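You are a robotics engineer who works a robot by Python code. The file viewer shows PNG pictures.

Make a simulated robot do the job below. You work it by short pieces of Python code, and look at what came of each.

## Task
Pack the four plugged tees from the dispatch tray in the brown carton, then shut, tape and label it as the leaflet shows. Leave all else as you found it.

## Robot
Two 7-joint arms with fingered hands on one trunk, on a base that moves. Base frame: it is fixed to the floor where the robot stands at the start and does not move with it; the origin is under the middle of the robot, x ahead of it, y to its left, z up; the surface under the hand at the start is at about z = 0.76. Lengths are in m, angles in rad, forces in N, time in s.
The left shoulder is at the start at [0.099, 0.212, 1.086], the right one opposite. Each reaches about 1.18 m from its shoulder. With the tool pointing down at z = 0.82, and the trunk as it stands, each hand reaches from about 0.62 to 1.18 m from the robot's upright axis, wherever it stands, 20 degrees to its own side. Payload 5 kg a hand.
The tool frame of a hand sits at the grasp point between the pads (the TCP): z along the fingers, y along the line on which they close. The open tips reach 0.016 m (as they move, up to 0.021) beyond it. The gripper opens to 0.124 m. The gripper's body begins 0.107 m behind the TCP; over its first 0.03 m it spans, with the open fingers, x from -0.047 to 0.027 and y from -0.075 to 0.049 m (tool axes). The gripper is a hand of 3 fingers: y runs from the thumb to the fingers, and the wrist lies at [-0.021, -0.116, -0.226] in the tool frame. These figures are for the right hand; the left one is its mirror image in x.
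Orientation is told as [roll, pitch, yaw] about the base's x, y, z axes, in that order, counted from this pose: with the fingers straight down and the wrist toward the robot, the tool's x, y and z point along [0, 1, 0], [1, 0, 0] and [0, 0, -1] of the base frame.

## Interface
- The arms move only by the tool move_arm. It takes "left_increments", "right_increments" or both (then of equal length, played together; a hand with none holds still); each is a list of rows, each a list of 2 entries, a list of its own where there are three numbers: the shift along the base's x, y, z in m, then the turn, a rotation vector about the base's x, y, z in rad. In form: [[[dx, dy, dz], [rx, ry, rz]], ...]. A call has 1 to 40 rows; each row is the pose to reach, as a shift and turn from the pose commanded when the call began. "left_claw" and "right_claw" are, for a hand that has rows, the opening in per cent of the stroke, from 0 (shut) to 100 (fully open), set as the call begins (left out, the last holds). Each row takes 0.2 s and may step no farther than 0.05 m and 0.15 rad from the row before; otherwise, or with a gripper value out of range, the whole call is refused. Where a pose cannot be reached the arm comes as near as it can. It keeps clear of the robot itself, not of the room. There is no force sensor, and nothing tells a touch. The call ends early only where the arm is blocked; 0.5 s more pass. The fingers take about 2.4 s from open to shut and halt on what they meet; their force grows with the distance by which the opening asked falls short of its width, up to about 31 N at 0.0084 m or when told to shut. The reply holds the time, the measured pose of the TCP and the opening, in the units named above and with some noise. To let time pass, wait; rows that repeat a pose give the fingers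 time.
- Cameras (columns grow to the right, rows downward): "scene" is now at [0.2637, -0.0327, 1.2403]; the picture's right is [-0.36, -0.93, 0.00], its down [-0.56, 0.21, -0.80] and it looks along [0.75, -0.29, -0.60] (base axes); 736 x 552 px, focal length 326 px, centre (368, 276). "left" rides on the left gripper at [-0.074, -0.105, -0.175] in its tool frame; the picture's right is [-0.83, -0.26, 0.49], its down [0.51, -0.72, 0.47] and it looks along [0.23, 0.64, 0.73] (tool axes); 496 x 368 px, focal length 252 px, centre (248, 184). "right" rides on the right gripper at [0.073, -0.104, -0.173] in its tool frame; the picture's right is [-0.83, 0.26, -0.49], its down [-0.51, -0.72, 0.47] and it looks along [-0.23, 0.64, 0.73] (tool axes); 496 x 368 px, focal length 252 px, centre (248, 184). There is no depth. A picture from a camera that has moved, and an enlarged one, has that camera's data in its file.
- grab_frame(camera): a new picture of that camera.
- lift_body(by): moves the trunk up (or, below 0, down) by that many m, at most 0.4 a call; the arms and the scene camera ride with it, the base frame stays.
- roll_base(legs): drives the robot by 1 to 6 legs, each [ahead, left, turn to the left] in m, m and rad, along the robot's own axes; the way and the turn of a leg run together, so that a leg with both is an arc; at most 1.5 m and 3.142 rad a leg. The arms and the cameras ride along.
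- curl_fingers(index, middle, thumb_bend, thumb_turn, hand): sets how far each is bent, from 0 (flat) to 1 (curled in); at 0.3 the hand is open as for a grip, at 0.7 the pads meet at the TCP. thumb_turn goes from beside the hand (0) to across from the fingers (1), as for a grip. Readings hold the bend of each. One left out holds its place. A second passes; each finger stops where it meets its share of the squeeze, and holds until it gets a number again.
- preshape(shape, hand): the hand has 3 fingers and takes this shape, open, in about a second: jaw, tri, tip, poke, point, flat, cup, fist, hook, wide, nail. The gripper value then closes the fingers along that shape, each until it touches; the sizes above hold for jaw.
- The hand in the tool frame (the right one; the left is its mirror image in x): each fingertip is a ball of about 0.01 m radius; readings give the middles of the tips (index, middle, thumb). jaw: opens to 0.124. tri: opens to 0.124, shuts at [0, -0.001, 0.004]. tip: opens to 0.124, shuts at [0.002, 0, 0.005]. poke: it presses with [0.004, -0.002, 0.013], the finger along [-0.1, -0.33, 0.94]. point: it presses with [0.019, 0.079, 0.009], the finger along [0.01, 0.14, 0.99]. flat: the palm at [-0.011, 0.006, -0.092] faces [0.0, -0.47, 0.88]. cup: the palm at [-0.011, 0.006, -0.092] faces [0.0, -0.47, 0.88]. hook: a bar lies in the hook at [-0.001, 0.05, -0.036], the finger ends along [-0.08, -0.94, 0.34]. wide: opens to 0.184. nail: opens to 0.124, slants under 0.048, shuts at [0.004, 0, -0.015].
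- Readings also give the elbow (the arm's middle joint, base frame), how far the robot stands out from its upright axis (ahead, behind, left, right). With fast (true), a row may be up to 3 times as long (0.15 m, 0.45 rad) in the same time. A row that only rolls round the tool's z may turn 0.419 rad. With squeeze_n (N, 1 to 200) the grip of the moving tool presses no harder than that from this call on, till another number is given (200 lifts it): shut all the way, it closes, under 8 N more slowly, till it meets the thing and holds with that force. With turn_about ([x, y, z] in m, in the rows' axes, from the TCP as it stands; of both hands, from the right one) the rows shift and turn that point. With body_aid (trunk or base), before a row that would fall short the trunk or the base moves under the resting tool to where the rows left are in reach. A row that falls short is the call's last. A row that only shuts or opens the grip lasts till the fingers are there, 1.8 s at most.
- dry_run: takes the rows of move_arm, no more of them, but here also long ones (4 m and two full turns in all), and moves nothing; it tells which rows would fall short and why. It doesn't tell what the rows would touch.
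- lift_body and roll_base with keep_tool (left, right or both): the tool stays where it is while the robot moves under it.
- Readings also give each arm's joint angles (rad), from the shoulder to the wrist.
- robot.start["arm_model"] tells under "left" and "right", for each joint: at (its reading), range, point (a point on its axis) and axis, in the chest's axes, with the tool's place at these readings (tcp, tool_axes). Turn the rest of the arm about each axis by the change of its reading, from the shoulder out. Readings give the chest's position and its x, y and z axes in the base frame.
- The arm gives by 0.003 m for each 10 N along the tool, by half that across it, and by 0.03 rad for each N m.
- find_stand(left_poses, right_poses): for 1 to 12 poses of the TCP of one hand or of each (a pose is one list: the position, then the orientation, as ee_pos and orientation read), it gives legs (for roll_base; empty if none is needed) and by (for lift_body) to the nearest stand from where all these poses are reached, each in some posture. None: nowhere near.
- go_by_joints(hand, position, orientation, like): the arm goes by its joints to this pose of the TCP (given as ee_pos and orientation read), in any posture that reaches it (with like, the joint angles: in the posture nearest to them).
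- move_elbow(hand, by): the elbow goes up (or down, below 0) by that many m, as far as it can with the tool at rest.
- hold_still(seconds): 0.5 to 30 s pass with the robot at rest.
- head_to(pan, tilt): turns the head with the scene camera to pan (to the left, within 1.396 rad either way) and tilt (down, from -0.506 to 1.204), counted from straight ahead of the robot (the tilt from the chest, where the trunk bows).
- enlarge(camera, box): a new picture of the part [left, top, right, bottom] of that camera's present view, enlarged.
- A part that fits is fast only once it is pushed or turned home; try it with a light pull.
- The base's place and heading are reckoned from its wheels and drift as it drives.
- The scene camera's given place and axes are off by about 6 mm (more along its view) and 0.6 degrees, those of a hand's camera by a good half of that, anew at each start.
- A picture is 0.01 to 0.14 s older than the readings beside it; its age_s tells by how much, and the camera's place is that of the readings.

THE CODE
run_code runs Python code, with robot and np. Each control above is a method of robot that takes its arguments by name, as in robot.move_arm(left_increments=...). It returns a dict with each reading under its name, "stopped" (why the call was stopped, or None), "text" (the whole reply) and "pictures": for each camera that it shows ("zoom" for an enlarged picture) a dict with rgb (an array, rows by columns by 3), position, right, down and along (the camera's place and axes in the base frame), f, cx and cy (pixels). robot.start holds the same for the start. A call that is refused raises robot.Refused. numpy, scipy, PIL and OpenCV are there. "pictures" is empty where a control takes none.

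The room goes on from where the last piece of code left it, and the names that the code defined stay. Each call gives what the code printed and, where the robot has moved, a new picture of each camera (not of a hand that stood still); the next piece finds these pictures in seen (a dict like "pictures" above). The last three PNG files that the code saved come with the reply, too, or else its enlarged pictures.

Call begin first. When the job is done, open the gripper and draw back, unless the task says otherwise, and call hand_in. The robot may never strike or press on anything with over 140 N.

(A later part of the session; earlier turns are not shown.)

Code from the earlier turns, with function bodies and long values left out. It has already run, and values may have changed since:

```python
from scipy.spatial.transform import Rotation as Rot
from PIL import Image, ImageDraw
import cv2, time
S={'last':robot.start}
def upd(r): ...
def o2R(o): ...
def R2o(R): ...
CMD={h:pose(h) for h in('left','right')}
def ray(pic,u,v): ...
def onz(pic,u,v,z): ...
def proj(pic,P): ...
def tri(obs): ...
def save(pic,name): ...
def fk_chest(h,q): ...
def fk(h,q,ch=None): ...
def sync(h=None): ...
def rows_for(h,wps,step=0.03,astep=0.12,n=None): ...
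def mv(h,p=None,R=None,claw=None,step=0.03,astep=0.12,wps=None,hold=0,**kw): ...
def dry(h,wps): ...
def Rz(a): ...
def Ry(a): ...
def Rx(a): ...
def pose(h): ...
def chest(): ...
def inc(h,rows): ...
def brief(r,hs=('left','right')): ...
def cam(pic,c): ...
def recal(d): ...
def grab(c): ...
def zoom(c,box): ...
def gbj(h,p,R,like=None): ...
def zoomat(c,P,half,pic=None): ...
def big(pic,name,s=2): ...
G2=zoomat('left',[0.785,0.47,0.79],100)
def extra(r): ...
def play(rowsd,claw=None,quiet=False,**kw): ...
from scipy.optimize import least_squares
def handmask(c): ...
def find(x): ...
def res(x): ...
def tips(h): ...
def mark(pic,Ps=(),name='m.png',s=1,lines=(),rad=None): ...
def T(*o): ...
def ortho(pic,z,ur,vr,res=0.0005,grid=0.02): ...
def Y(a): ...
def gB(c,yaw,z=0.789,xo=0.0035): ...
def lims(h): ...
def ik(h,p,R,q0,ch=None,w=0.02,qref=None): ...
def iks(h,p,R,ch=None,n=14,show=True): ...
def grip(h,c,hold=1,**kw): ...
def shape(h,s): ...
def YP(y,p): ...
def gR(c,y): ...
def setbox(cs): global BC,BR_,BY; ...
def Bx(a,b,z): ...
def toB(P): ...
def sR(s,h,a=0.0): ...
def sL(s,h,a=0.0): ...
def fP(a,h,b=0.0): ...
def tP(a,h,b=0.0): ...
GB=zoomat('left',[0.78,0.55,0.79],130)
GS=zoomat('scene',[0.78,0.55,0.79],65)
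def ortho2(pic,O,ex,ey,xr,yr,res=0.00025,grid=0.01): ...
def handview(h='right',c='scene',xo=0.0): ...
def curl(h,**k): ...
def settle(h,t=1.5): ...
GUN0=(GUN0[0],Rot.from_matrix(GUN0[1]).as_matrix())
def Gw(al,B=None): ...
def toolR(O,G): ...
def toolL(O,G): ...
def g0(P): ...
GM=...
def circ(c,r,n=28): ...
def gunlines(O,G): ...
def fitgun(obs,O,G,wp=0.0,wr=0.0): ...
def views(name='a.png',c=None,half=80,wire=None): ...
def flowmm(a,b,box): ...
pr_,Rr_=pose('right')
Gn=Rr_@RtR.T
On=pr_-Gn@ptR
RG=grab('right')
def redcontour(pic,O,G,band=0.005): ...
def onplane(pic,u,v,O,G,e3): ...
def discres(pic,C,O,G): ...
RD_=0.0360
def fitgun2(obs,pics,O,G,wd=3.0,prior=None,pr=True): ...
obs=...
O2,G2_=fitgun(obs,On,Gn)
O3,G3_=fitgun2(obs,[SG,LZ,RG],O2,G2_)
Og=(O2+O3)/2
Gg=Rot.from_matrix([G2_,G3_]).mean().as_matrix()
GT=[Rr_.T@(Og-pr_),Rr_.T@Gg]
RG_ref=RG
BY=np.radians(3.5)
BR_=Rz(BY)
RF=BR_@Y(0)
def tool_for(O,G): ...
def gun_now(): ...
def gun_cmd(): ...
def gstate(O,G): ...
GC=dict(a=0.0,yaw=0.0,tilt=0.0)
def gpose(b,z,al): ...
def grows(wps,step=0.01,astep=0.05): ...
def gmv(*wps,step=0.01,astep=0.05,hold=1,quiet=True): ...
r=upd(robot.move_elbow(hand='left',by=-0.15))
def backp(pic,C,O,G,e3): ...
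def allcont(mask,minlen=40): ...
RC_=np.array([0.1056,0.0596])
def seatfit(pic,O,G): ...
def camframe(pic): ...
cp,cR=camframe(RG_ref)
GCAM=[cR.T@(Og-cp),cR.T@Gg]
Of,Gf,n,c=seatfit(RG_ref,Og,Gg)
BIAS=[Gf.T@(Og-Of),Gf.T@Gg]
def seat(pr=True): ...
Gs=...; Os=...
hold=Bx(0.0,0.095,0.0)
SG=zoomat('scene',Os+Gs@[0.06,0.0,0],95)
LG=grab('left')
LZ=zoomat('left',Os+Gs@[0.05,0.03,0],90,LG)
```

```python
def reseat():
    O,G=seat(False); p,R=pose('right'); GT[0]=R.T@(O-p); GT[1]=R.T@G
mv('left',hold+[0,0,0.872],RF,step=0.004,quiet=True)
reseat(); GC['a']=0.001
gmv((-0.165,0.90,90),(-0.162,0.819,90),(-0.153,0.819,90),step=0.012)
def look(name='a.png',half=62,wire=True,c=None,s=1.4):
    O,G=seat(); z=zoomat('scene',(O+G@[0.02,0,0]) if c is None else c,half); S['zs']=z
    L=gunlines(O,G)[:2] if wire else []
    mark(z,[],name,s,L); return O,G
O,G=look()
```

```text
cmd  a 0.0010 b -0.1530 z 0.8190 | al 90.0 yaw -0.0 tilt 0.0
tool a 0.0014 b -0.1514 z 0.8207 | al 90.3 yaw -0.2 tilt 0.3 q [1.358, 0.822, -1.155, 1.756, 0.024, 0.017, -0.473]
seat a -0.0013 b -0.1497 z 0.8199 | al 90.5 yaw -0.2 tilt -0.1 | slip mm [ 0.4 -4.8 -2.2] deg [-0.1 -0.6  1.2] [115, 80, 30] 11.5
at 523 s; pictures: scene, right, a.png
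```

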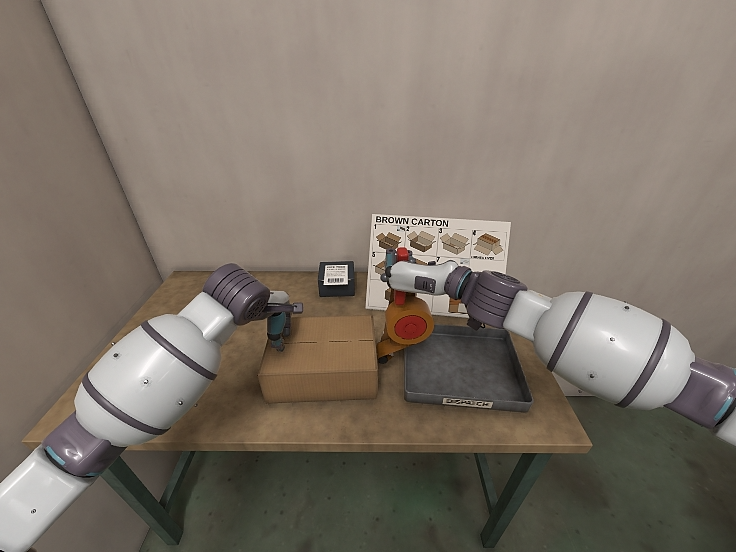

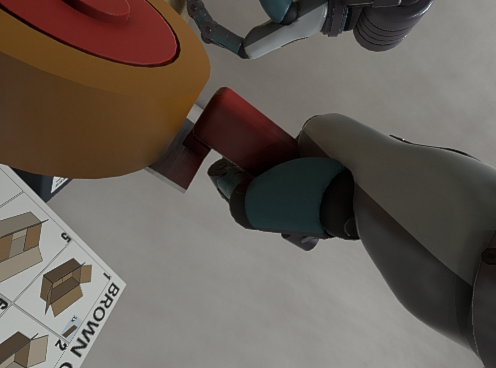

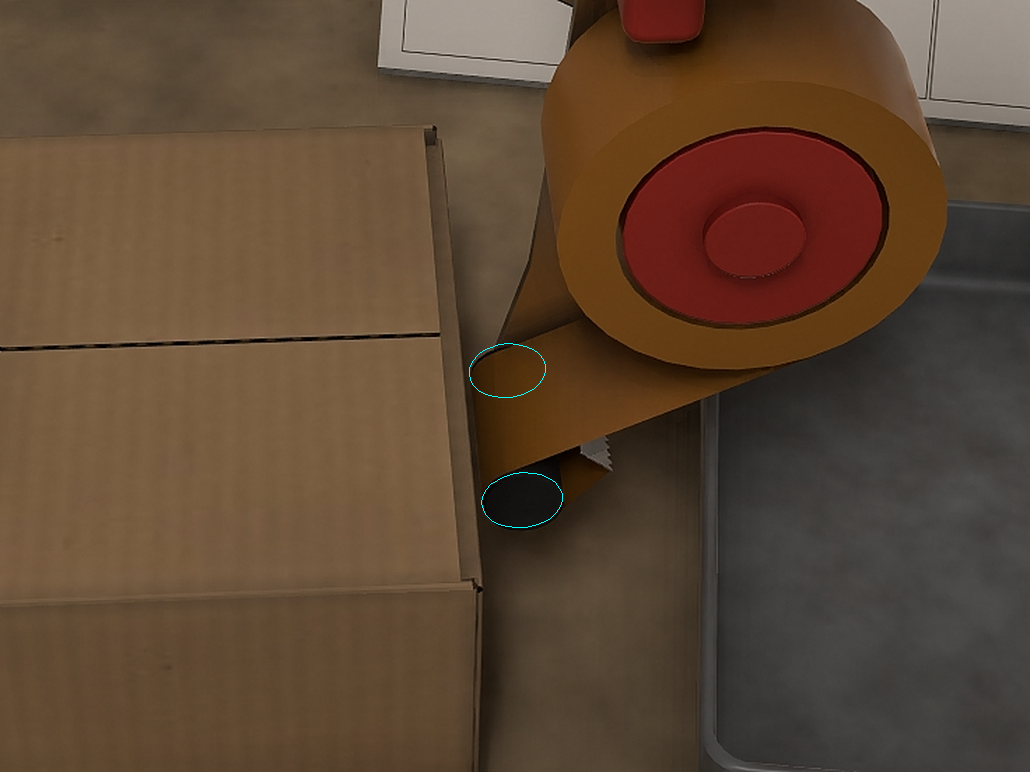

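```python
print('seam end',toB(onz(S['zs'],438/1.4,334/1.4,0.865)),'seam',toB(onz(S['zs'],0,349/1.4,0.865)),'corner',toB(onz(S['zs'],481/1.4,589/1.4,0.862)))
GC['a']=0.003
for b in(-0.146,-0.138,-0.130,-0.122):
    gmv((b,0.818,90),step=0.004); O,G=seat()
look(); brief({},['left'])
```

```text
seam end [-0.0024 -0.1259  0.865 ] seam [-0.0015  0.0023  0.865 ] corner [-0.0934 -0.1314  0.862 ]
cmd  a 0.0030 b -0.1460 z 0.8180 | al 90.0 yaw -0.0 tilt 0.0
tool a 0.0028 b -0.1458 z 0.8181 | al 90.1 yaw -0.2 tilt 0.3 q [1.36, 0.81, -1.159, 1.751, 0.021, 0.01, -0.475]
seat a -0.0015 b -0.1457 z 0.8171 | al 89.9 yaw -0.1 tilt -0.5 | slip mm [ 0.  -3.  -3.4] deg [-0.1 -1.   0.7] [116, 79, 31] 11.4
cmd  a 0.0030 b -0.1380 z 0.8180 | al 90.0 yaw -0.0 tilt 0.0
tool a 0.0046 b -0.1418 z 0.8173 | al 89.3 yaw -0.1 tilt 0.3 q [1.377, 0.801, -1.178, 1.751, 0.019, -0.003, -0.475]
seat a -0.0012 b -0.1470 z 0.8161 | al 88.1 yaw 0.3 tilt -0.7 | slip mm [-0.3  1.8 -4.7] deg [ 0.3 -1.2 -0.4] [119, 77, 33] 12.6
cmd  a 0.0030 b -0.1300 z 0.8180 | al 90.0 yaw -0.0 tilt 0.0
tool a 0.0047 b -0.1366 z 0.8184 | al 88.7 yaw 0.1 tilt 0.3 q [1.391, 0.792, -1.196, 1.752, 0.019, -0.016, -0.476]
seat a -0.0036 b -0.1467 z 0.8179 | al 86.3 yaw 0.5 tilt -1.2 | slip mm [-0.9  6.8 -6.7] deg [ 0.4 -1.9 -1.5] [118, 75, 35] 15.1
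cmd  a 0.0030 b -0.1220 z 0.8180 | al 90.0 yaw -0.0 tilt 0.0
tool a 0.0042 b -0.1315 z 0.8191 | al 88.4 yaw 0.3 tilt 0.3 q [1.401, 0.785, -1.206, 1.754, 0.017, -0.03, -0.478]
seat a -0.0037 b -0.1455 z 0.8171 | al 84.8 yaw 0.7 tilt -1.2 | slip mm [-1.1 11.2 -6.6] deg [ 0.5 -1.8 -2.6] [120, 71, 36] 14.3
seat a -0.0042 b -0.1457 z 0.8170 | al 84.8 yaw 0.7 tilt -1.4 | slip mm [-1.2 11.4 -7.1] deg [ 0.5 -2.  -2.6] [120, 70, 36] 14.0
left p [0.6044 0.2216 0.8779] o [-0.005 -0.002  0.06 ] w 0.0358 err [ 1.7 -0.7  5.9] [-0.005 -0.002 -0.001] elb [0.141 0.476 0.964] q [1.012, 0.585, -0.597, 1.796, 0.433, -1.44, 0.672]
at 526 s; pictures: scene, right, a.png
```

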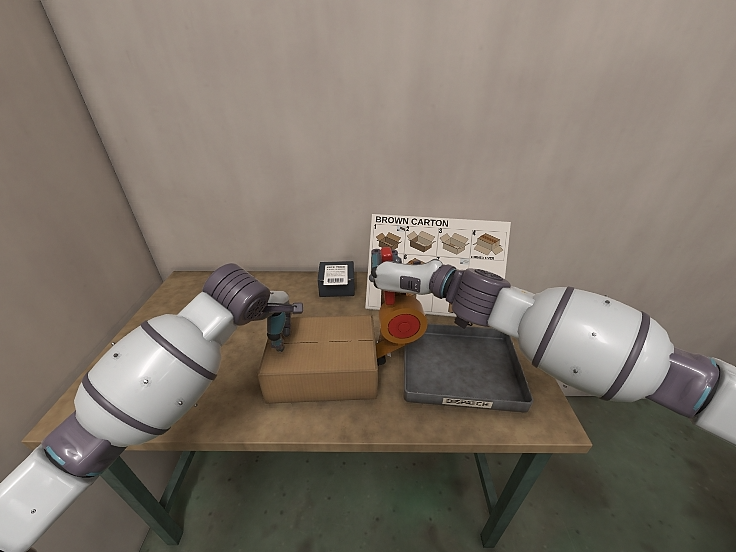

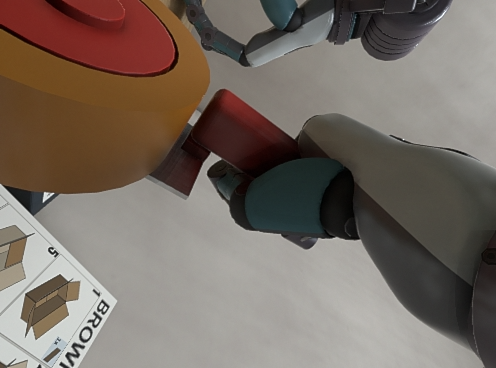

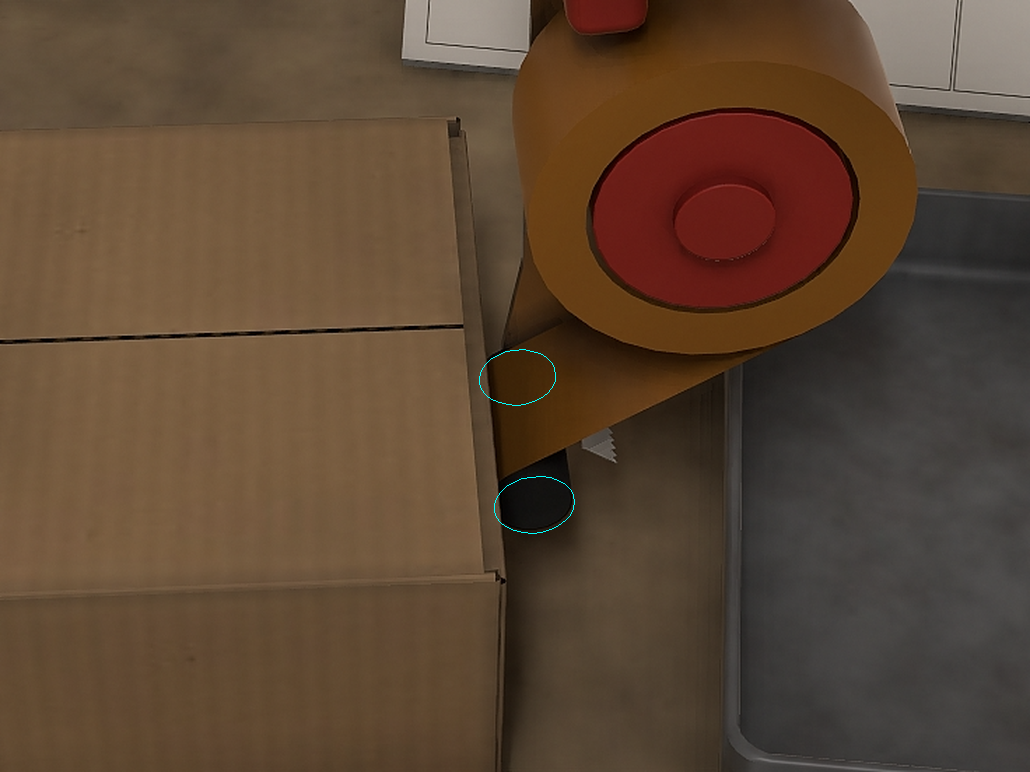

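```python
GC['a']=0.004
for zz in(0.828,0.838,0.848):
    gmv((-0.121,zz,90),step=0.003); O,G=seat()
look(); brief({},['left'])
```

```text
cmd  a 0.0040 b -0.1210 z 0.8280 | al 90.0 yaw -0.0 tilt 0.0
tool a 0.0034 b -0.1309 z 0.8264 | al 88.2 yaw 0.1 tilt 0.3 q [1.426, 0.789, -1.223, 1.759, 0.026, -0.038, -0.471]
seat a -0.0021 b -0.1464 z 0.8263 | al 84.6 yaw 0.5 tilt -1.3 | slip mm [-1.1 11.7 -6.7] deg [ 0.4 -1.8 -2.7] [125, 69, 37] 13.8
cmd  a 0.0040 b -0.1210 z 0.8380 | al 90.0 yaw -0.0 tilt 0.0
tool a 0.0054 b -0.1312 z 0.8379 | al 88.2 yaw 0.1 tilt 0.4 q [1.452, 0.794, -1.237, 1.766, 0.037, -0.045, -0.463]
seat a -0.0007 b -0.1455 z 0.8369 | al 84.8 yaw 0.6 tilt -0.8 | slip mm [-1.  11.3 -5.8] deg [ 0.5 -1.4 -2.6] [123, 70, 37] 15.3
cmd  a 0.0040 b -0.1210 z 0.8480 | al 90.0 yaw -0.0 tilt 0.0
tool a 0.0066 b -0.1311 z 0.8470 | al 88.2 yaw 0.3 tilt 0.4 q [1.475, 0.799, -1.251, 1.773, 0.047, -0.051, -0.456]
seat a -0.0011 b -0.1452 z 0.8457 | al 84.7 yaw 0.6 tilt -0.9 | slip mm [-1.  11.4 -5.8] deg [ 0.4 -1.4 -2.6] [122, 70, 37] 14.7
seat a -0.0013 b -0.1452 z 0.8457 | al 84.7 yaw 0.6 tilt -0.9 | slip mm [-1.  11.5 -6. ] deg [ 0.4 -1.5 -2.6] [123, 69, 37] 15.0
left p [0.6044 0.2216 0.878 ] o [-0.005 -0.002  0.06 ] w 0.036 err [ 1.7 -0.7  6. ] [-0.005 -0.002 -0.001] elb [0.141 0.476 0.964] q [1.012, 0.585, -0.597, 1.796, 0.433, -1.44, 0.672]
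at 529 s; pictures: scene, right, a.png
```

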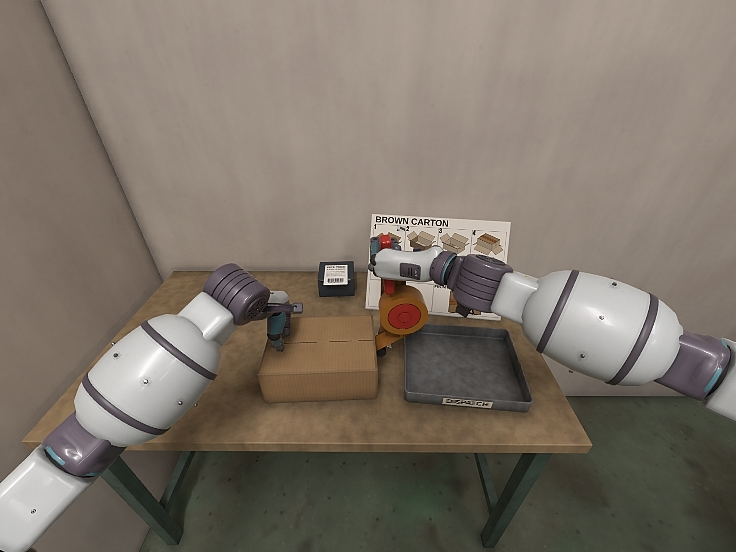

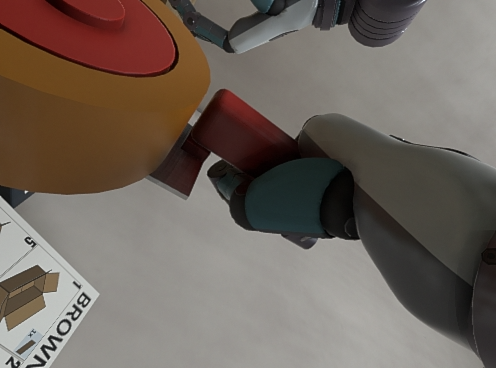

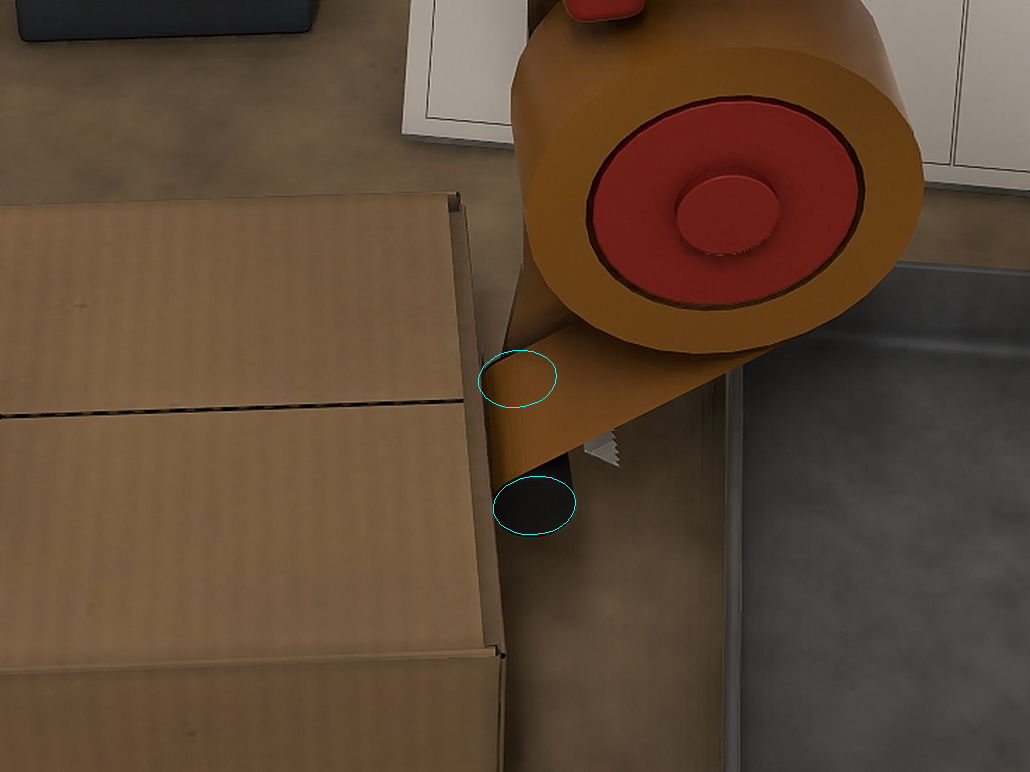

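```python
GC['a']=0.003
for b,zz in((-0.121,0.858),(-0.119,0.865),(-0.116,0.870),(-0.110,0.873),(-0.100,0.873)):
    gmv((b,zz,90),step=0.0025); O,G=seat()
look(); brief({},['left'])
```

```text
cmd  a 0.0030 b -0.1210 z 0.8580 | al 90.0 yaw -0.0 tilt 0.0
tool a 0.0052 b -0.1307 z 0.8571 | al 88.2 yaw 0.1 tilt 0.4 q [1.497, 0.806, -1.262, 1.785, 0.058, -0.061, -0.449]
seat a -0.0032 b -0.1455 z 0.8559 | al 84.7 yaw 0.6 tilt -1.3 | slip mm [-1.1 11.6 -6.7] deg [ 0.4 -1.8 -2.7] [127, 70, 37] 14.3
cmd  a 0.0030 b -0.1190 z 0.8650 | al 90.0 yaw -0.0 tilt 0.0
tool a 0.0045 b -0.1295 z 0.8635 | al 88.2 yaw 0.1 tilt 0.3 q [1.518, 0.808, -1.276, 1.791, 0.068, -0.07, -0.443]
seat a -0.0030 b -0.1445 z 0.8623 | al 84.3 yaw 0.5 tilt -1.4 | slip mm [-1.1 12.6 -6.9] deg [ 0.3 -1.9 -2.9] [121, 69, 38] 13.2
cmd  a 0.0030 b -0.1160 z 0.8700 | al 90.0 yaw -0.0 tilt 0.0
tool a 0.0010 b -0.1243 z 0.8722 | al 88.7 yaw 0.1 tilt -0.1 q [1.529, 0.806, -1.278, 1.796, 0.079, -0.08, -0.435]
seat a -0.0028 b -0.1352 z 0.8699 | al 85.7 yaw 0.2 tilt -1.1 | slip mm [-0.7  8.8 -4.7] deg [ 0.  -1.3 -2. ] [124, 72, 35] 13.6
cmd  a 0.0030 b -0.1100 z 0.8730 | al 90.0 yaw -0.0 tilt 0.0
tool a 0.0019 b -0.1119 z 0.8753 | al 89.7 yaw -0.1 tilt -0.3 q [1.51, 0.791, -1.253, 1.798, 0.075, -0.093, -0.433]
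seat a -0.0022 b -0.1097 z 0.8751 | al 90.0 yaw -0.2 tilt -0.6 | slip mm [ 0.6 -4.5 -3.1] deg [-0.2 -0.7  1.1] [116, 80, 31] 12.2
cmd  a 0.0030 b -0.1000 z 0.8730 | al 90.0 yaw -0.0 tilt 0.0
tool a 0.0023 b -0.0988 z 0.8741 | al 90.1 yaw -0.2 tilt -0.1 q [1.499, 0.771, -1.241, 1.798, 0.068, -0.11, -0.435]
seat a -0.0028 b -0.0984 z 0.8739 | al 90.2 yaw -0.1 tilt -0.6 | slip mm [ 0.5 -4.  -3.5] deg [-0.  -0.7  1. ] [119, 80, 31] 15.5
seat a -0.0029 b -0.0985 z 0.8739 | al 90.2 yaw -0.1 tilt -0.6 | slip mm [ 0.5 -4.  -3.6] deg [-0.1 -0.8  0.9] [116, 80, 31] 14.9
left p [0.6041 0.2217 0.878 ] o [-0.007 -0.002  0.058] w 0.0363 err [ 1.4 -0.7  6. ] [-0.007 -0.002 -0.003] elb [0.141 0.476 0.964] q [1.012, 0.583, -0.597, 1.796, 0.433, -1.44, 0.672]
at 535 s; pictures: scene, right, a.png
```

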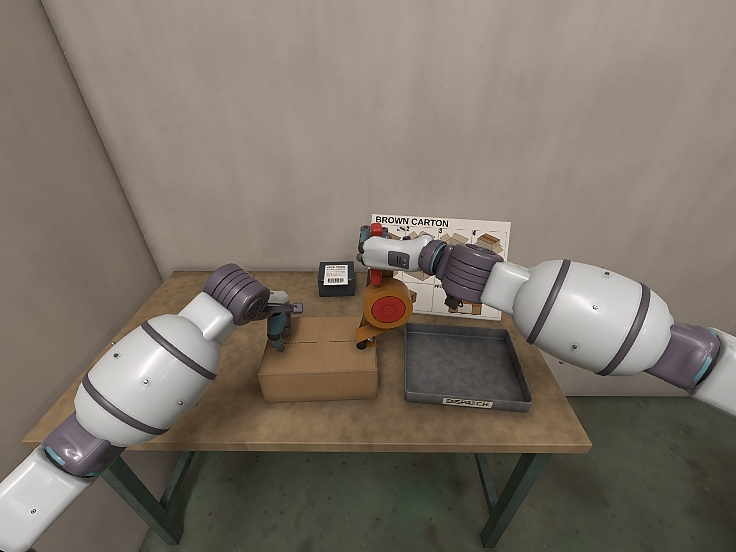

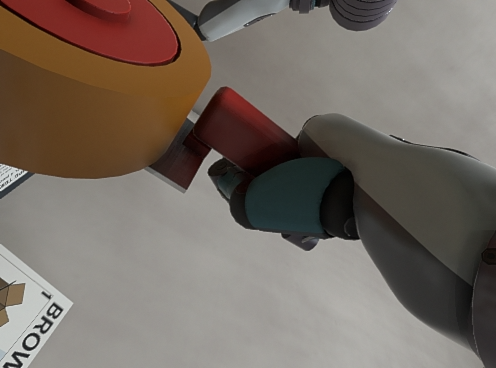

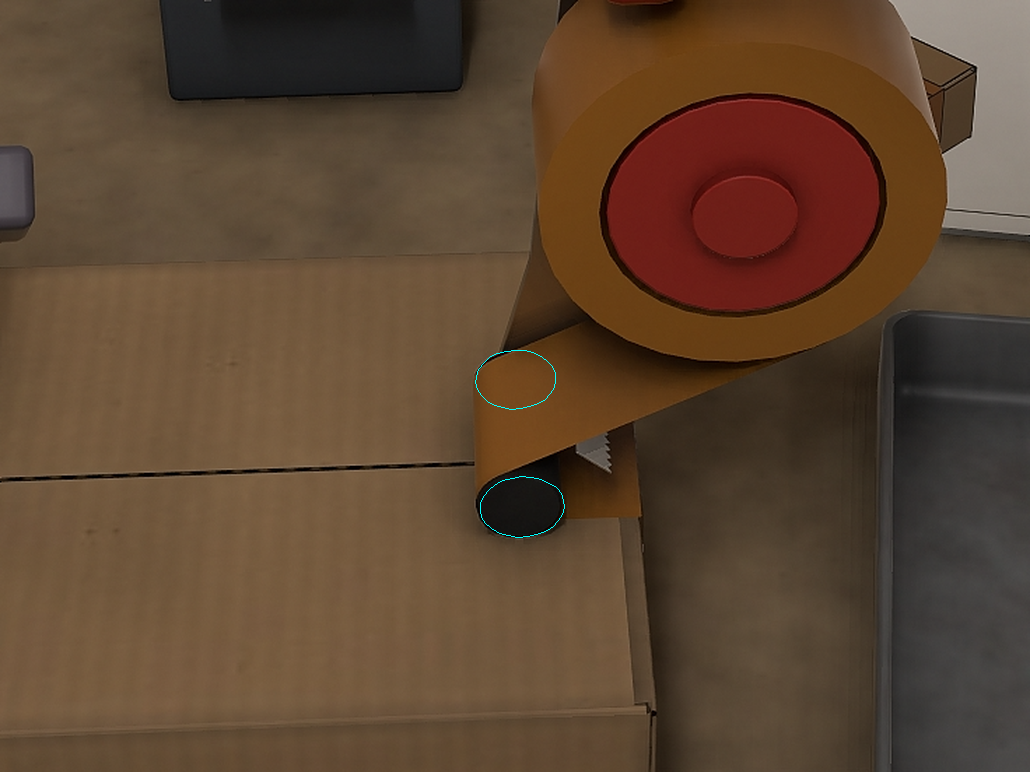

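```python
print('tape near edge',toB(onz(S['zs'],600/1.4,518/1.4,0.865)),'seam',toB(onz(S['zs'],470/1.4,465/1.4,0.865)))
for b,zz in((-0.100,0.870),(-0.100,0.867),(-0.085,0.867),(-0.06,0.867)):
    gmv((b,zz,90),step=0.004); O,G=seat()
look(); brief({},['left'])
```

```text
tape near edge [-0.0256 -0.1208  0.865 ] seam [-0.0028 -0.084   0.865 ]
cmd  a 0.0030 b -0.1000 z 0.8700 | al 90.0 yaw -0.0 tilt 0.0
tool a 0.0010 b -0.0980 z 0.8742 | al 90.3 yaw -0.2 tilt -0.3 q [1.499, 0.771, -1.243, 1.796, 0.07, -0.106, -0.433]
seat a -0.0033 b -0.0980 z 0.8738 | al 90.5 yaw -0.0 tilt -0.6 | slip mm [ 0.7 -4.7 -3.1] deg [-0.  -0.6  1.1] [118, 80, 31] 14.3
cmd  a 0.0030 b -0.1000 z 0.8670 | al 90.0 yaw -0.0 tilt 0.0
tool a -0.0011 b -0.0980 z 0.8737 | al 90.3 yaw -0.2 tilt -0.7 q [1.504, 0.771, -1.25, 1.794, 0.077, -0.106, -0.429]
seat a -0.0036 b -0.0952 z 0.8730 | al 90.9 yaw -0.1 tilt -0.7 | slip mm [ 1.  -6.2 -1.5] deg [-0.2 -0.2  1.5] [117, 81, 30] 16.2
cmd  a 0.0030 b -0.0850 z 0.8670 | al 90.0 yaw -0.0 tilt 0.0
tool a -0.0002 b -0.0849 z 0.8743 | al 90.3 yaw -0.2 tilt -0.8 q [1.508, 0.749, -1.253, 1.794, 0.073, -0.131, -0.431]
seat a -0.0039 b -0.0818 z 0.8750 | al 90.7 yaw -0.2 tilt -1.3 | slip mm [ 0.7 -5.4 -3. ] deg [-0.2 -0.7  1.3] [119, 80, 31] 13.7
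cmd  a 0.0030 b -0.0600 z 0.8670 | al 90.0 yaw -0.0 tilt 0.0
tool a -0.0019 b -0.0582 z 0.8729 | al 90.3 yaw -0.1 tilt -1.0 q [1.508, 0.705, -1.253, 1.791, 0.068, -0.166, -0.436]
seat a -0.0060 b -0.0552 z 0.8737 | al 90.9 yaw -0.2 tilt -1.7 | slip mm [ 0.9 -5.9 -3.2] deg [-0.4 -0.9  1.4] [116, 80, 31] 13.8
seat a -0.0059 b -0.0551 z 0.8737 | al 90.9 yaw -0.3 tilt -1.6 | slip mm [ 1.  -5.9 -3. ] deg [-0.4 -0.8  1.4] [116, 80, 31] 12.9
left p [0.6016 0.2217 0.8798] o [-0.005 -0.004  0.06 ] w 0.0364 err [-1.1 -0.6  7.8] [-0.005 -0.004 -0.001] elb [0.141 0.476 0.964] q [1.012, 0.583, -0.599, 1.794, 0.433, -1.438, 0.672]
at 539 s; pictures: scene, right, a.png
```

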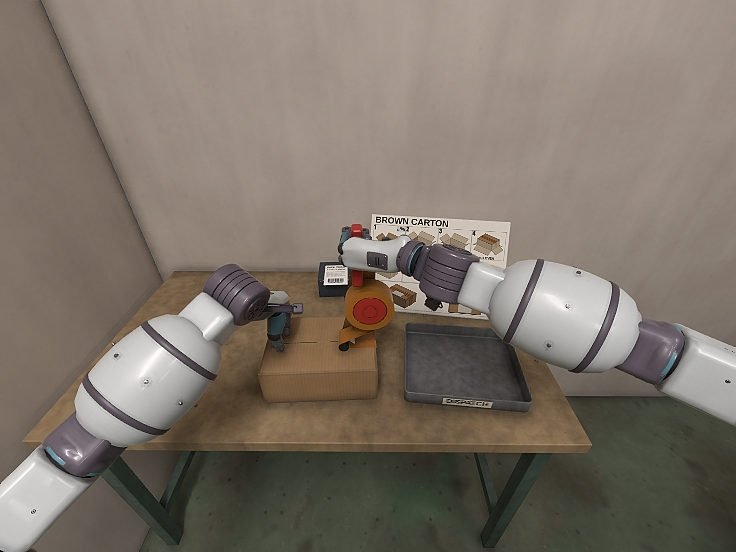

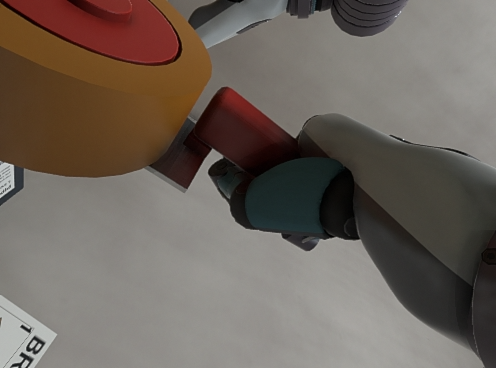

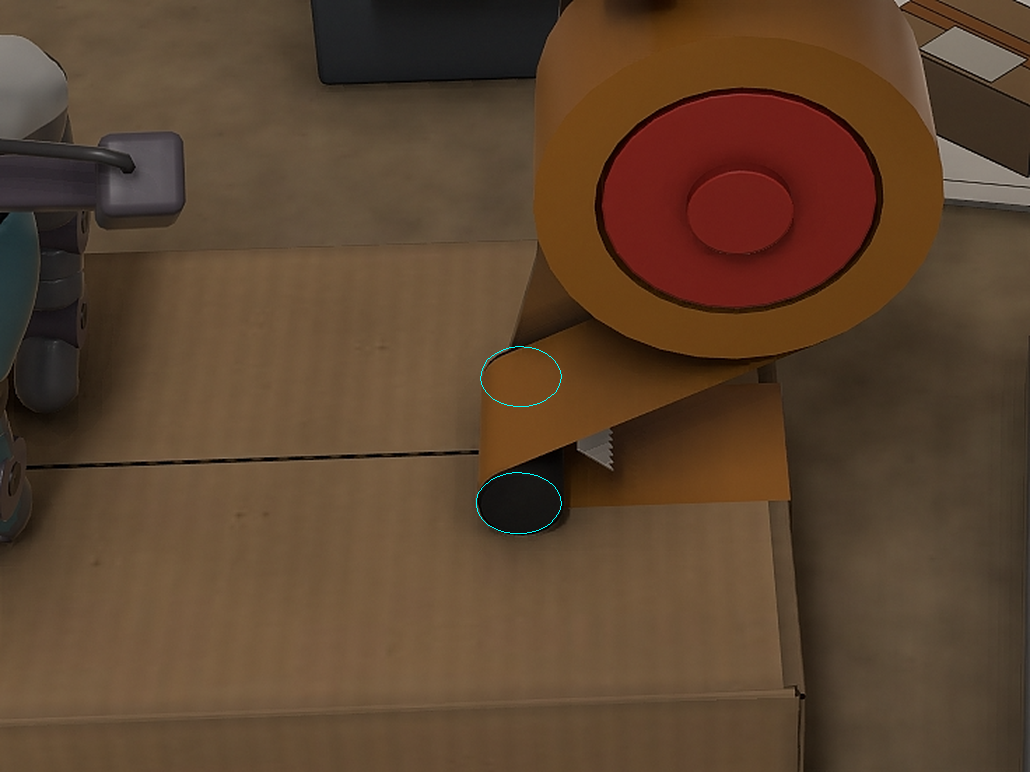

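```python
GC['a']=0.005; GC['tilt']=0.8
gmv((-0.04,0.8665,90),step=0.004); O,G=seat()
GC['a']=0.006; GC['tilt']=1.3
for b,zz in((-0.01,0.8665),(0.02,0.8665)):
    gmv((b,zz,90),step=0.004); O,G=seat()
look(half=75); brief({},['left'])
```

```text
cmd  a 0.0050 b -0.0400 z 0.8665 | al 90.0 yaw -0.0 tilt 0.8
tool a -0.0016 b -0.0382 z 0.8741 | al 90.5 yaw -0.2 tilt -0.6 q [1.494, 0.672, -1.241, 1.791, 0.051, -0.195, -0.445]
seat a -0.0073 b -0.0358 z 0.8745 | al 90.9 yaw -0.2 tilt -1.8 | slip mm [ 0.7 -5.5 -5.4] deg [-0.2 -1.5  1.3] [114, 80, 31] 14.8
cmd  a 0.0060 b -0.0100 z 0.8665 | al 90.0 yaw -0.0 tilt 1.3
tool a -0.0007 b -0.0082 z 0.8734 | al 90.6 yaw -0.0 tilt -0.0 q [1.48, 0.616, -1.229, 1.782, 0.026, -0.229, -0.456]
seat a -0.0058 b -0.0049 z 0.8735 | al 91.1 yaw -0.1 tilt -1.2 | slip mm [ 0.7 -5.7 -4.9] deg [-0.3 -1.4  1.4] [116, 80, 31] 16.0
cmd  a 0.0060 b 0.0200 z 0.8665 | al 90.0 yaw -0.0 tilt 1.3
tool a -0.0003 b 0.0234 z 0.8752 | al 90.6 yaw -0.2 tilt -0.0 q [1.477, 0.562, -1.227, 1.768, 0.014, -0.265, -0.463]
seat a -0.0072 b 0.0242 z 0.8733 | al 91.1 yaw -0.0 tilt -1.4 | slip mm [ 0.6 -5.5 -5.8] deg [-0.2 -1.7  1.3] [114, 80, 31] 16.4
seat a -0.0069 b 0.0244 z 0.8734 | al 91.1 yaw -0.0 tilt -1.3 | slip mm [ 0.7 -5.6 -5.5] deg [-0.2 -1.5  1.3] [113, 80, 30] 15.6
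left p [0.6018 0.2218 0.8798] o [-0.005 -0.002  0.06 ] w 0.0364 err [-0.9 -0.6  7.8] [-0.005 -0.002 -0.001] elb [0.141 0.476 0.964] q [1.012, 0.583, -0.599, 1.796, 0.433, -1.44, 0.672]
at 544 s; pictures: scene, right, a.png
```

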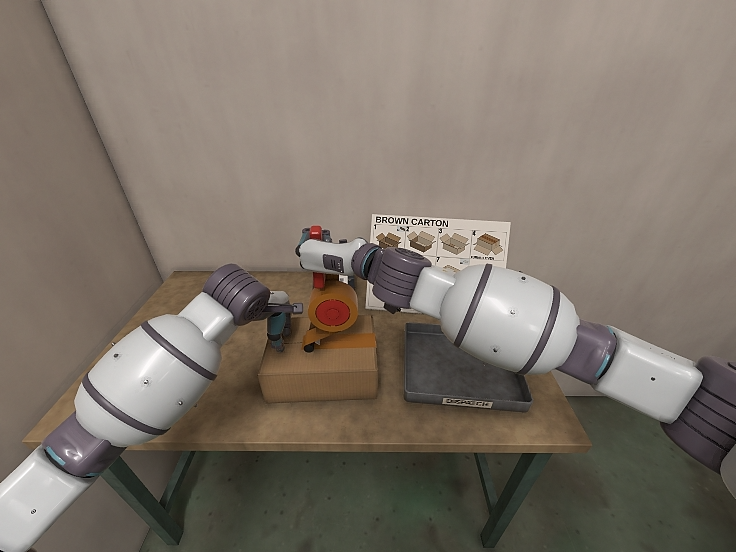

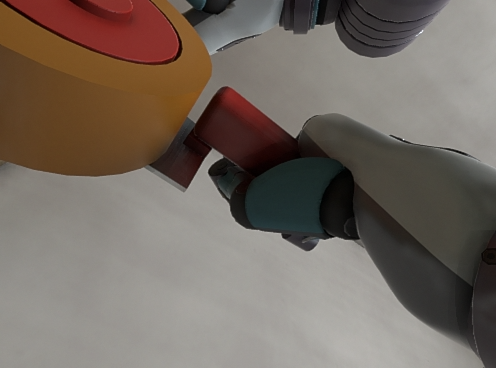

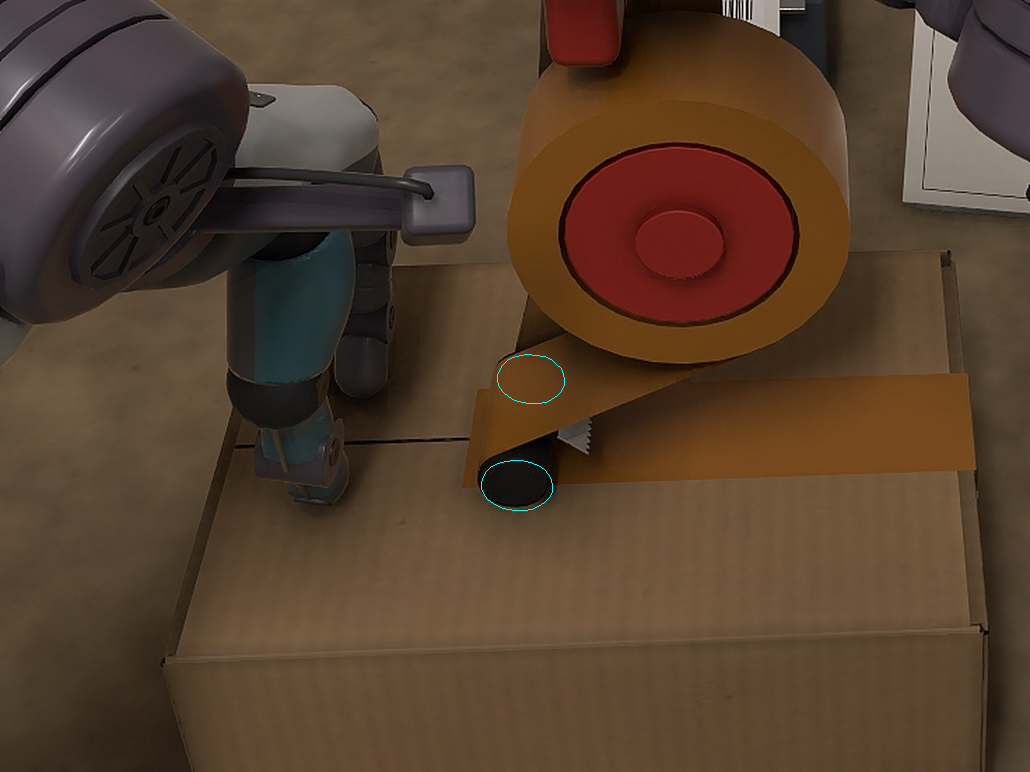

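```python
GC['a']=0.009; GC['tilt']=2.8
gmv((0.035,0.8665,90),step=0.003); O,G=seat()
mv('left',hold+[0,0,0.882],RF,step=0.003,hold=1)
mv('left',hold+[0,0.005,0.90],RF,step=0.004,hold=1)
look(half=75)
```

```text
cmd  a 0.0090 b 0.0350 z 0.8665 | al 90.0 yaw -0.0 tilt 2.8
tool a 0.0025 b 0.0363 z 0.8746 | al 90.5 yaw -0.1 tilt 1.4 q [1.456, 0.534, -1.211, 1.77, -0.019, -0.283, -0.476]
seat a -0.0074 b 0.0396 z 0.8732 | al 90.9 yaw 0.2 tilt -0.5 | slip mm [ 0.7 -5.5 -8.1] deg [ 0.1 -2.1  1.3] [112, 79, 31] 17.5
left p [0.6045 0.221  0.8824] o [0.001 0.002 0.059] w 0.0359 err [ 1.8 -1.3  0.4] [ 0.001  0.002 -0.002] elb [0.142 0.475 0.968] q [1.019, 0.583, -0.597, 1.794, 0.436, -1.449, 0.668]
left p [0.6038 0.2258 0.8998] o [0.001 0.002 0.059] w 0.0359 err [ 1.1 -1.5 -0.2] [ 0.001  0.002 -0.002] elb [0.146 0.481 0.974] q [1.04, 0.595, -0.595, 1.806, 0.461, -1.471, 0.668]
seat a -0.0018 b 0.0420 z 0.8743 | al 91.7 yaw -0.2 tilt 0.6 | slip mm [ 1.7 -8.4 -5. ] deg [-0.2 -1.1  2. ] [112, 81, 29] 20.0
at 550 s; pictures: scene, right, left, a.png
```

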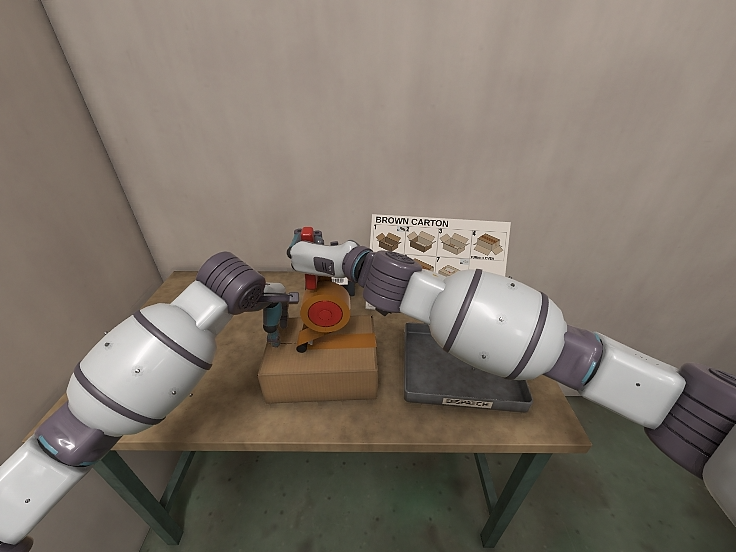

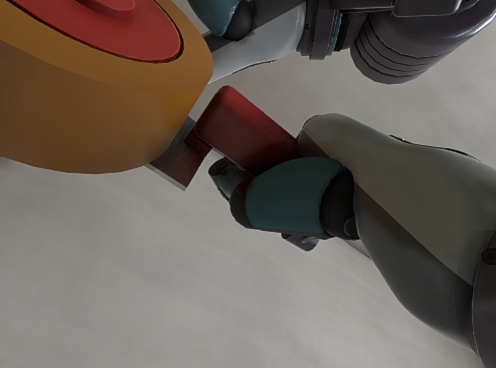

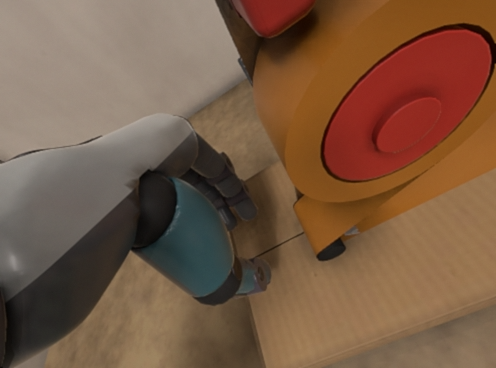

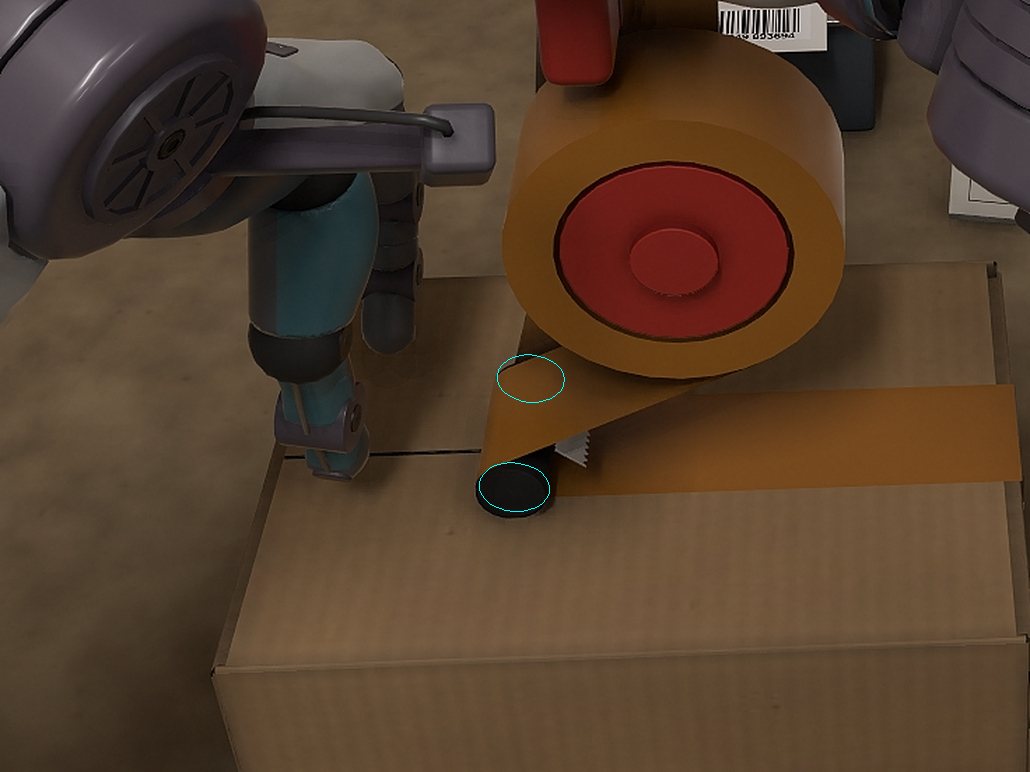

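```python
mv('left',wps=[(hold+[0,0.05,0.92],RF),([0.54,0.42,0.93],Y(-10))],step=0.02)
camL=np.array([-0.074,-0.105,-0.175]); cRL=np.array([[-0.83,-0.26,0.49],[0.51,-0.72,0.47],[0.23,0.64,0.73]]).T
tgt=Bx(0,0.14,0.82); best=[]
obst=[]
for al in(30,45,60,75):
    O,G=gpose(0.145,0.79,al); p,R=tool_for(O,G)
    obst+=[O+G@np.array(x) for x in([0.1,0.06,0],[0.2,0.03,0],[0.29,0.03,0],[0.24,-0.01,0])]+[p+R@np.array(x) for x in([0,0,-0.1],[-0.02,-0.116,-0.226],[0.073,-0.104,-0.173])]
obst=np.array(obst); rs=np.random.RandomState(1)
for i in range(4000):
    p=np.array([rs.uniform(0.3,0.55),rs.uniform(0.3,0.62),rs.uniform(0.83,0.95)]); R=o2R([rs.uniform(-0.5,0.5),rs.uniform(-1.1,0),rs.uniform(-0.9,0.4)])
    q=(R@cRL).T@(tgt-p-R@camL); u,v=248+252*q[0]/q[2],184+252*q[1]/q[2]
    if not(q[2]>0 and 330<u<430 and 110<v<250): continue
    hp=np.array([p+R@np.array(x) for x in([0,0,0],[0,0.04,-0.09],[0,-0.05,-0.06],[0.02,-0.116,-0.226],camL)])
    d=np.linalg.norm(hp[:,None]-obst[None],axis=2).min()
    if d<0.16 or hp[:,2].min()<0.84 or hp[:,1].max()>0.68: continue
    c=p+R@camL; dv=(tgt-c)/np.linalg.norm(tgt-c)
    best.append((np.linalg.norm(q)+0.5*abs(dv[1]+0.5)+0.5*abs(dv[2]+0.2),p,R,c,d))
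best.sort(key=lambda x:x[0])
for b in best[:4]:
    q,e,m,pts=ik('left',b[1],b[2],S['last']['left_joint angles']); print(round(b[0],2),b[1],R2o(b[2]),'cam',b[3],round(b[4],2),'q',q,round(m,2),pts[3],pts[5])
```

```text
left p [0.5405 0.4199 0.9318] o [ 0.004 -0.003 -0.173] w 0.0359 err [ 0.5 -0.1  1.8] [ 0.003 -0.004  0.002] elb [0.031 0.613 1.047] q [0.852, 0.97, -0.356, 1.854, 0.911, -1.236, 0.274]
0.47 [0.4232 0.4801 0.8764] [-0.2207 -0.8852 -0.1772] cam [0.2093 0.4839 0.9135] 0.16 q [-0.197   1.2747 -0.0132  1.8735  1.0374  0.4683  0.192 ] 0.64 [-0.1717  0.683   1.1474] [0.1993 0.5914 0.9231]
0.5 [0.4367 0.5319 0.8422] [-0.248  -0.6043 -0.0583] cam [0.2422 0.5144 0.9371] 0.17 q [-0.1827  1.3552  0.0005  1.8285  1.2751  0.2091  0.1484] 0.68 [-0.149   0.6931  1.1781] [0.225  0.6204 0.952 ]
0.51 [0.4465 0.547  0.8599] [-0.121  -0.7825 -0.1996] cam [0.2369 0.536  0.9154] 0.16 q [-0.1272  1.3931 -0.1097  1.7646  1.1281  0.4505  0.1875] 0.75 [-0.1364  0.696   1.189 ] [0.2227 0.6416 0.9352]
0.51 [0.3966 0.5222 0.8592] [-0.2879 -0.7049  0.006 ] cam [0.1944 0.4997 0.935 ] 0.2 q [-0.3728  1.1501  0.2616  1.9243  1.0661  0.1882  0.2215] 0.59 [-0.2281  0.6656  1.1254] [0.1717 0.6053 0.9443]
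at 552 s; pictures: scene, left
```

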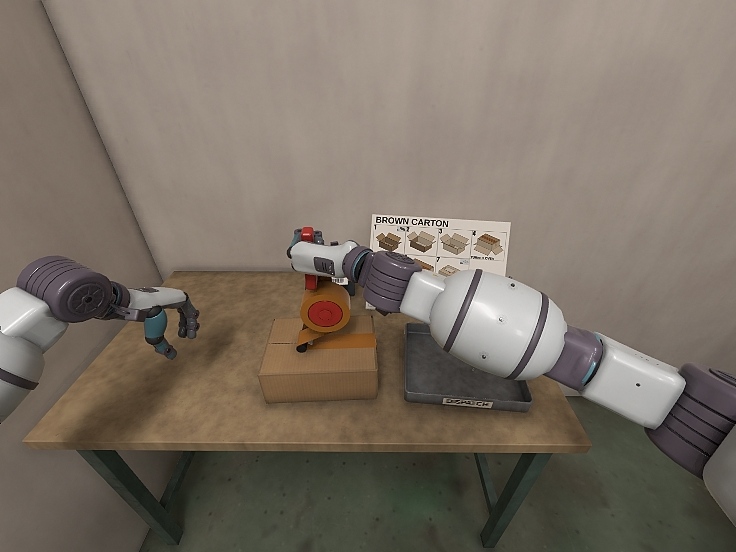

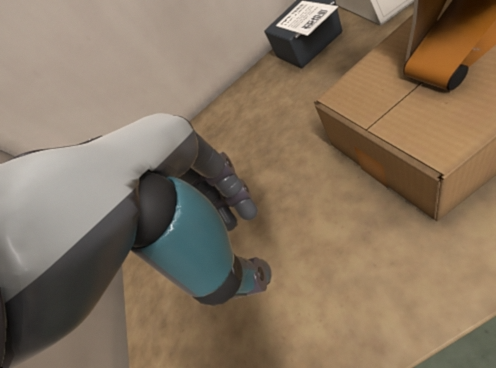

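```python
mv('left',[0.41,0.48,0.88],o2R([-0.22,-0.885,-0.177]),step=0.02)
for b,zz,al in((0.06,0.8665,82),(0.085,0.866,70),(0.105,0.865,58)):
    gmv((b,zz,al),step=0.004,astep=0.025); O,G=seat()
def look2(name='a.png',hs=62,hl=55):
    O,G=seat(); c=O+G@[0.02,0.01,0]; z=zoomat('scene',c,hs); l=zoomat('left',c,hl); S['zs'],S['zl']=z,l
    L=gunlines(O,G)[:1]
    a=np.array(mark(z,[],None,1,L)); b=np.array(mark(l,[],None,1.5,L)); Image.fromarray(np.hstack([a,b])).save(name); return O,G
O,G=look2()
```

```text
left p [0.4115 0.4794 0.8812] o [-0.218 -0.888 -0.179] w 0.0358 err [ 1.5 -0.6  1.2] [ 0.001 -0.003 -0.   ] elb [-0.214  0.658  1.104] q [-0.239, 1.129, 0.134, 1.897, 0.714, 0.358, 0.429]
cmd  a 0.0090 b 0.0600 z 0.8665 | al 82.0 yaw -0.0 tilt 2.8
tool a 0.0013 b 0.0581 z 0.8729 | al 81.8 yaw 0.1 tilt 1.3 q [1.613, 0.449, -1.372, 1.735, 0.073, -0.412, -0.545]
seat a -0.0029 b 0.0598 z 0.8737 | al 81.9 yaw -0.1 tilt 0.5 | slip mm [ 1.3 -4.6 -5. ] deg [-0.1 -1.2  1.1] [118, 80, 31] 10.9
cmd  a 0.0090 b 0.0850 z 0.8660 | al 70.0 yaw -0.0 tilt 2.8
tool a 0.0041 b 0.0814 z 0.8730 | al 69.1 yaw 0.0 tilt 1.6 q [1.785, 0.291, -1.545, 1.646, 0.222, -0.557, -0.658]
seat a -0.0040 b 0.0729 z 0.8741 | al 67.3 yaw 0.1 tilt -0.0 | slip mm [ 0.3  4.2 -8.1] deg [ 0.6 -1.8 -0.9] [121, 77, 34] 10.9
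cmd  a 0.0090 b 0.1050 z 0.8650 | al 58.0 yaw -0.0 tilt 2.8
tool a 0.0056 b 0.1000 z 0.8713 | al 56.9 yaw -0.4 tilt 2.1 q [1.904, 0.113, -1.679, 1.515, 0.374, -0.663, -0.763]
seat a -0.0053 b 0.0916 z 0.8756 | al 54.5 yaw -0.8 tilt 0.3 | slip mm [ 0.1  6.5 -8.9] deg [ 0.4 -2.  -1.6] [127, 77, 35] 11.1
seat a -0.0053 b 0.0915 z 0.8756 | al 54.6 yaw -0.8 tilt 0.3 | slip mm [ 0.1  6.5 -8.9] deg [ 0.5 -2.  -1.6] [126, 77, 35] 10.4
at 561 s; pictures: scene, right, left, a.png
```

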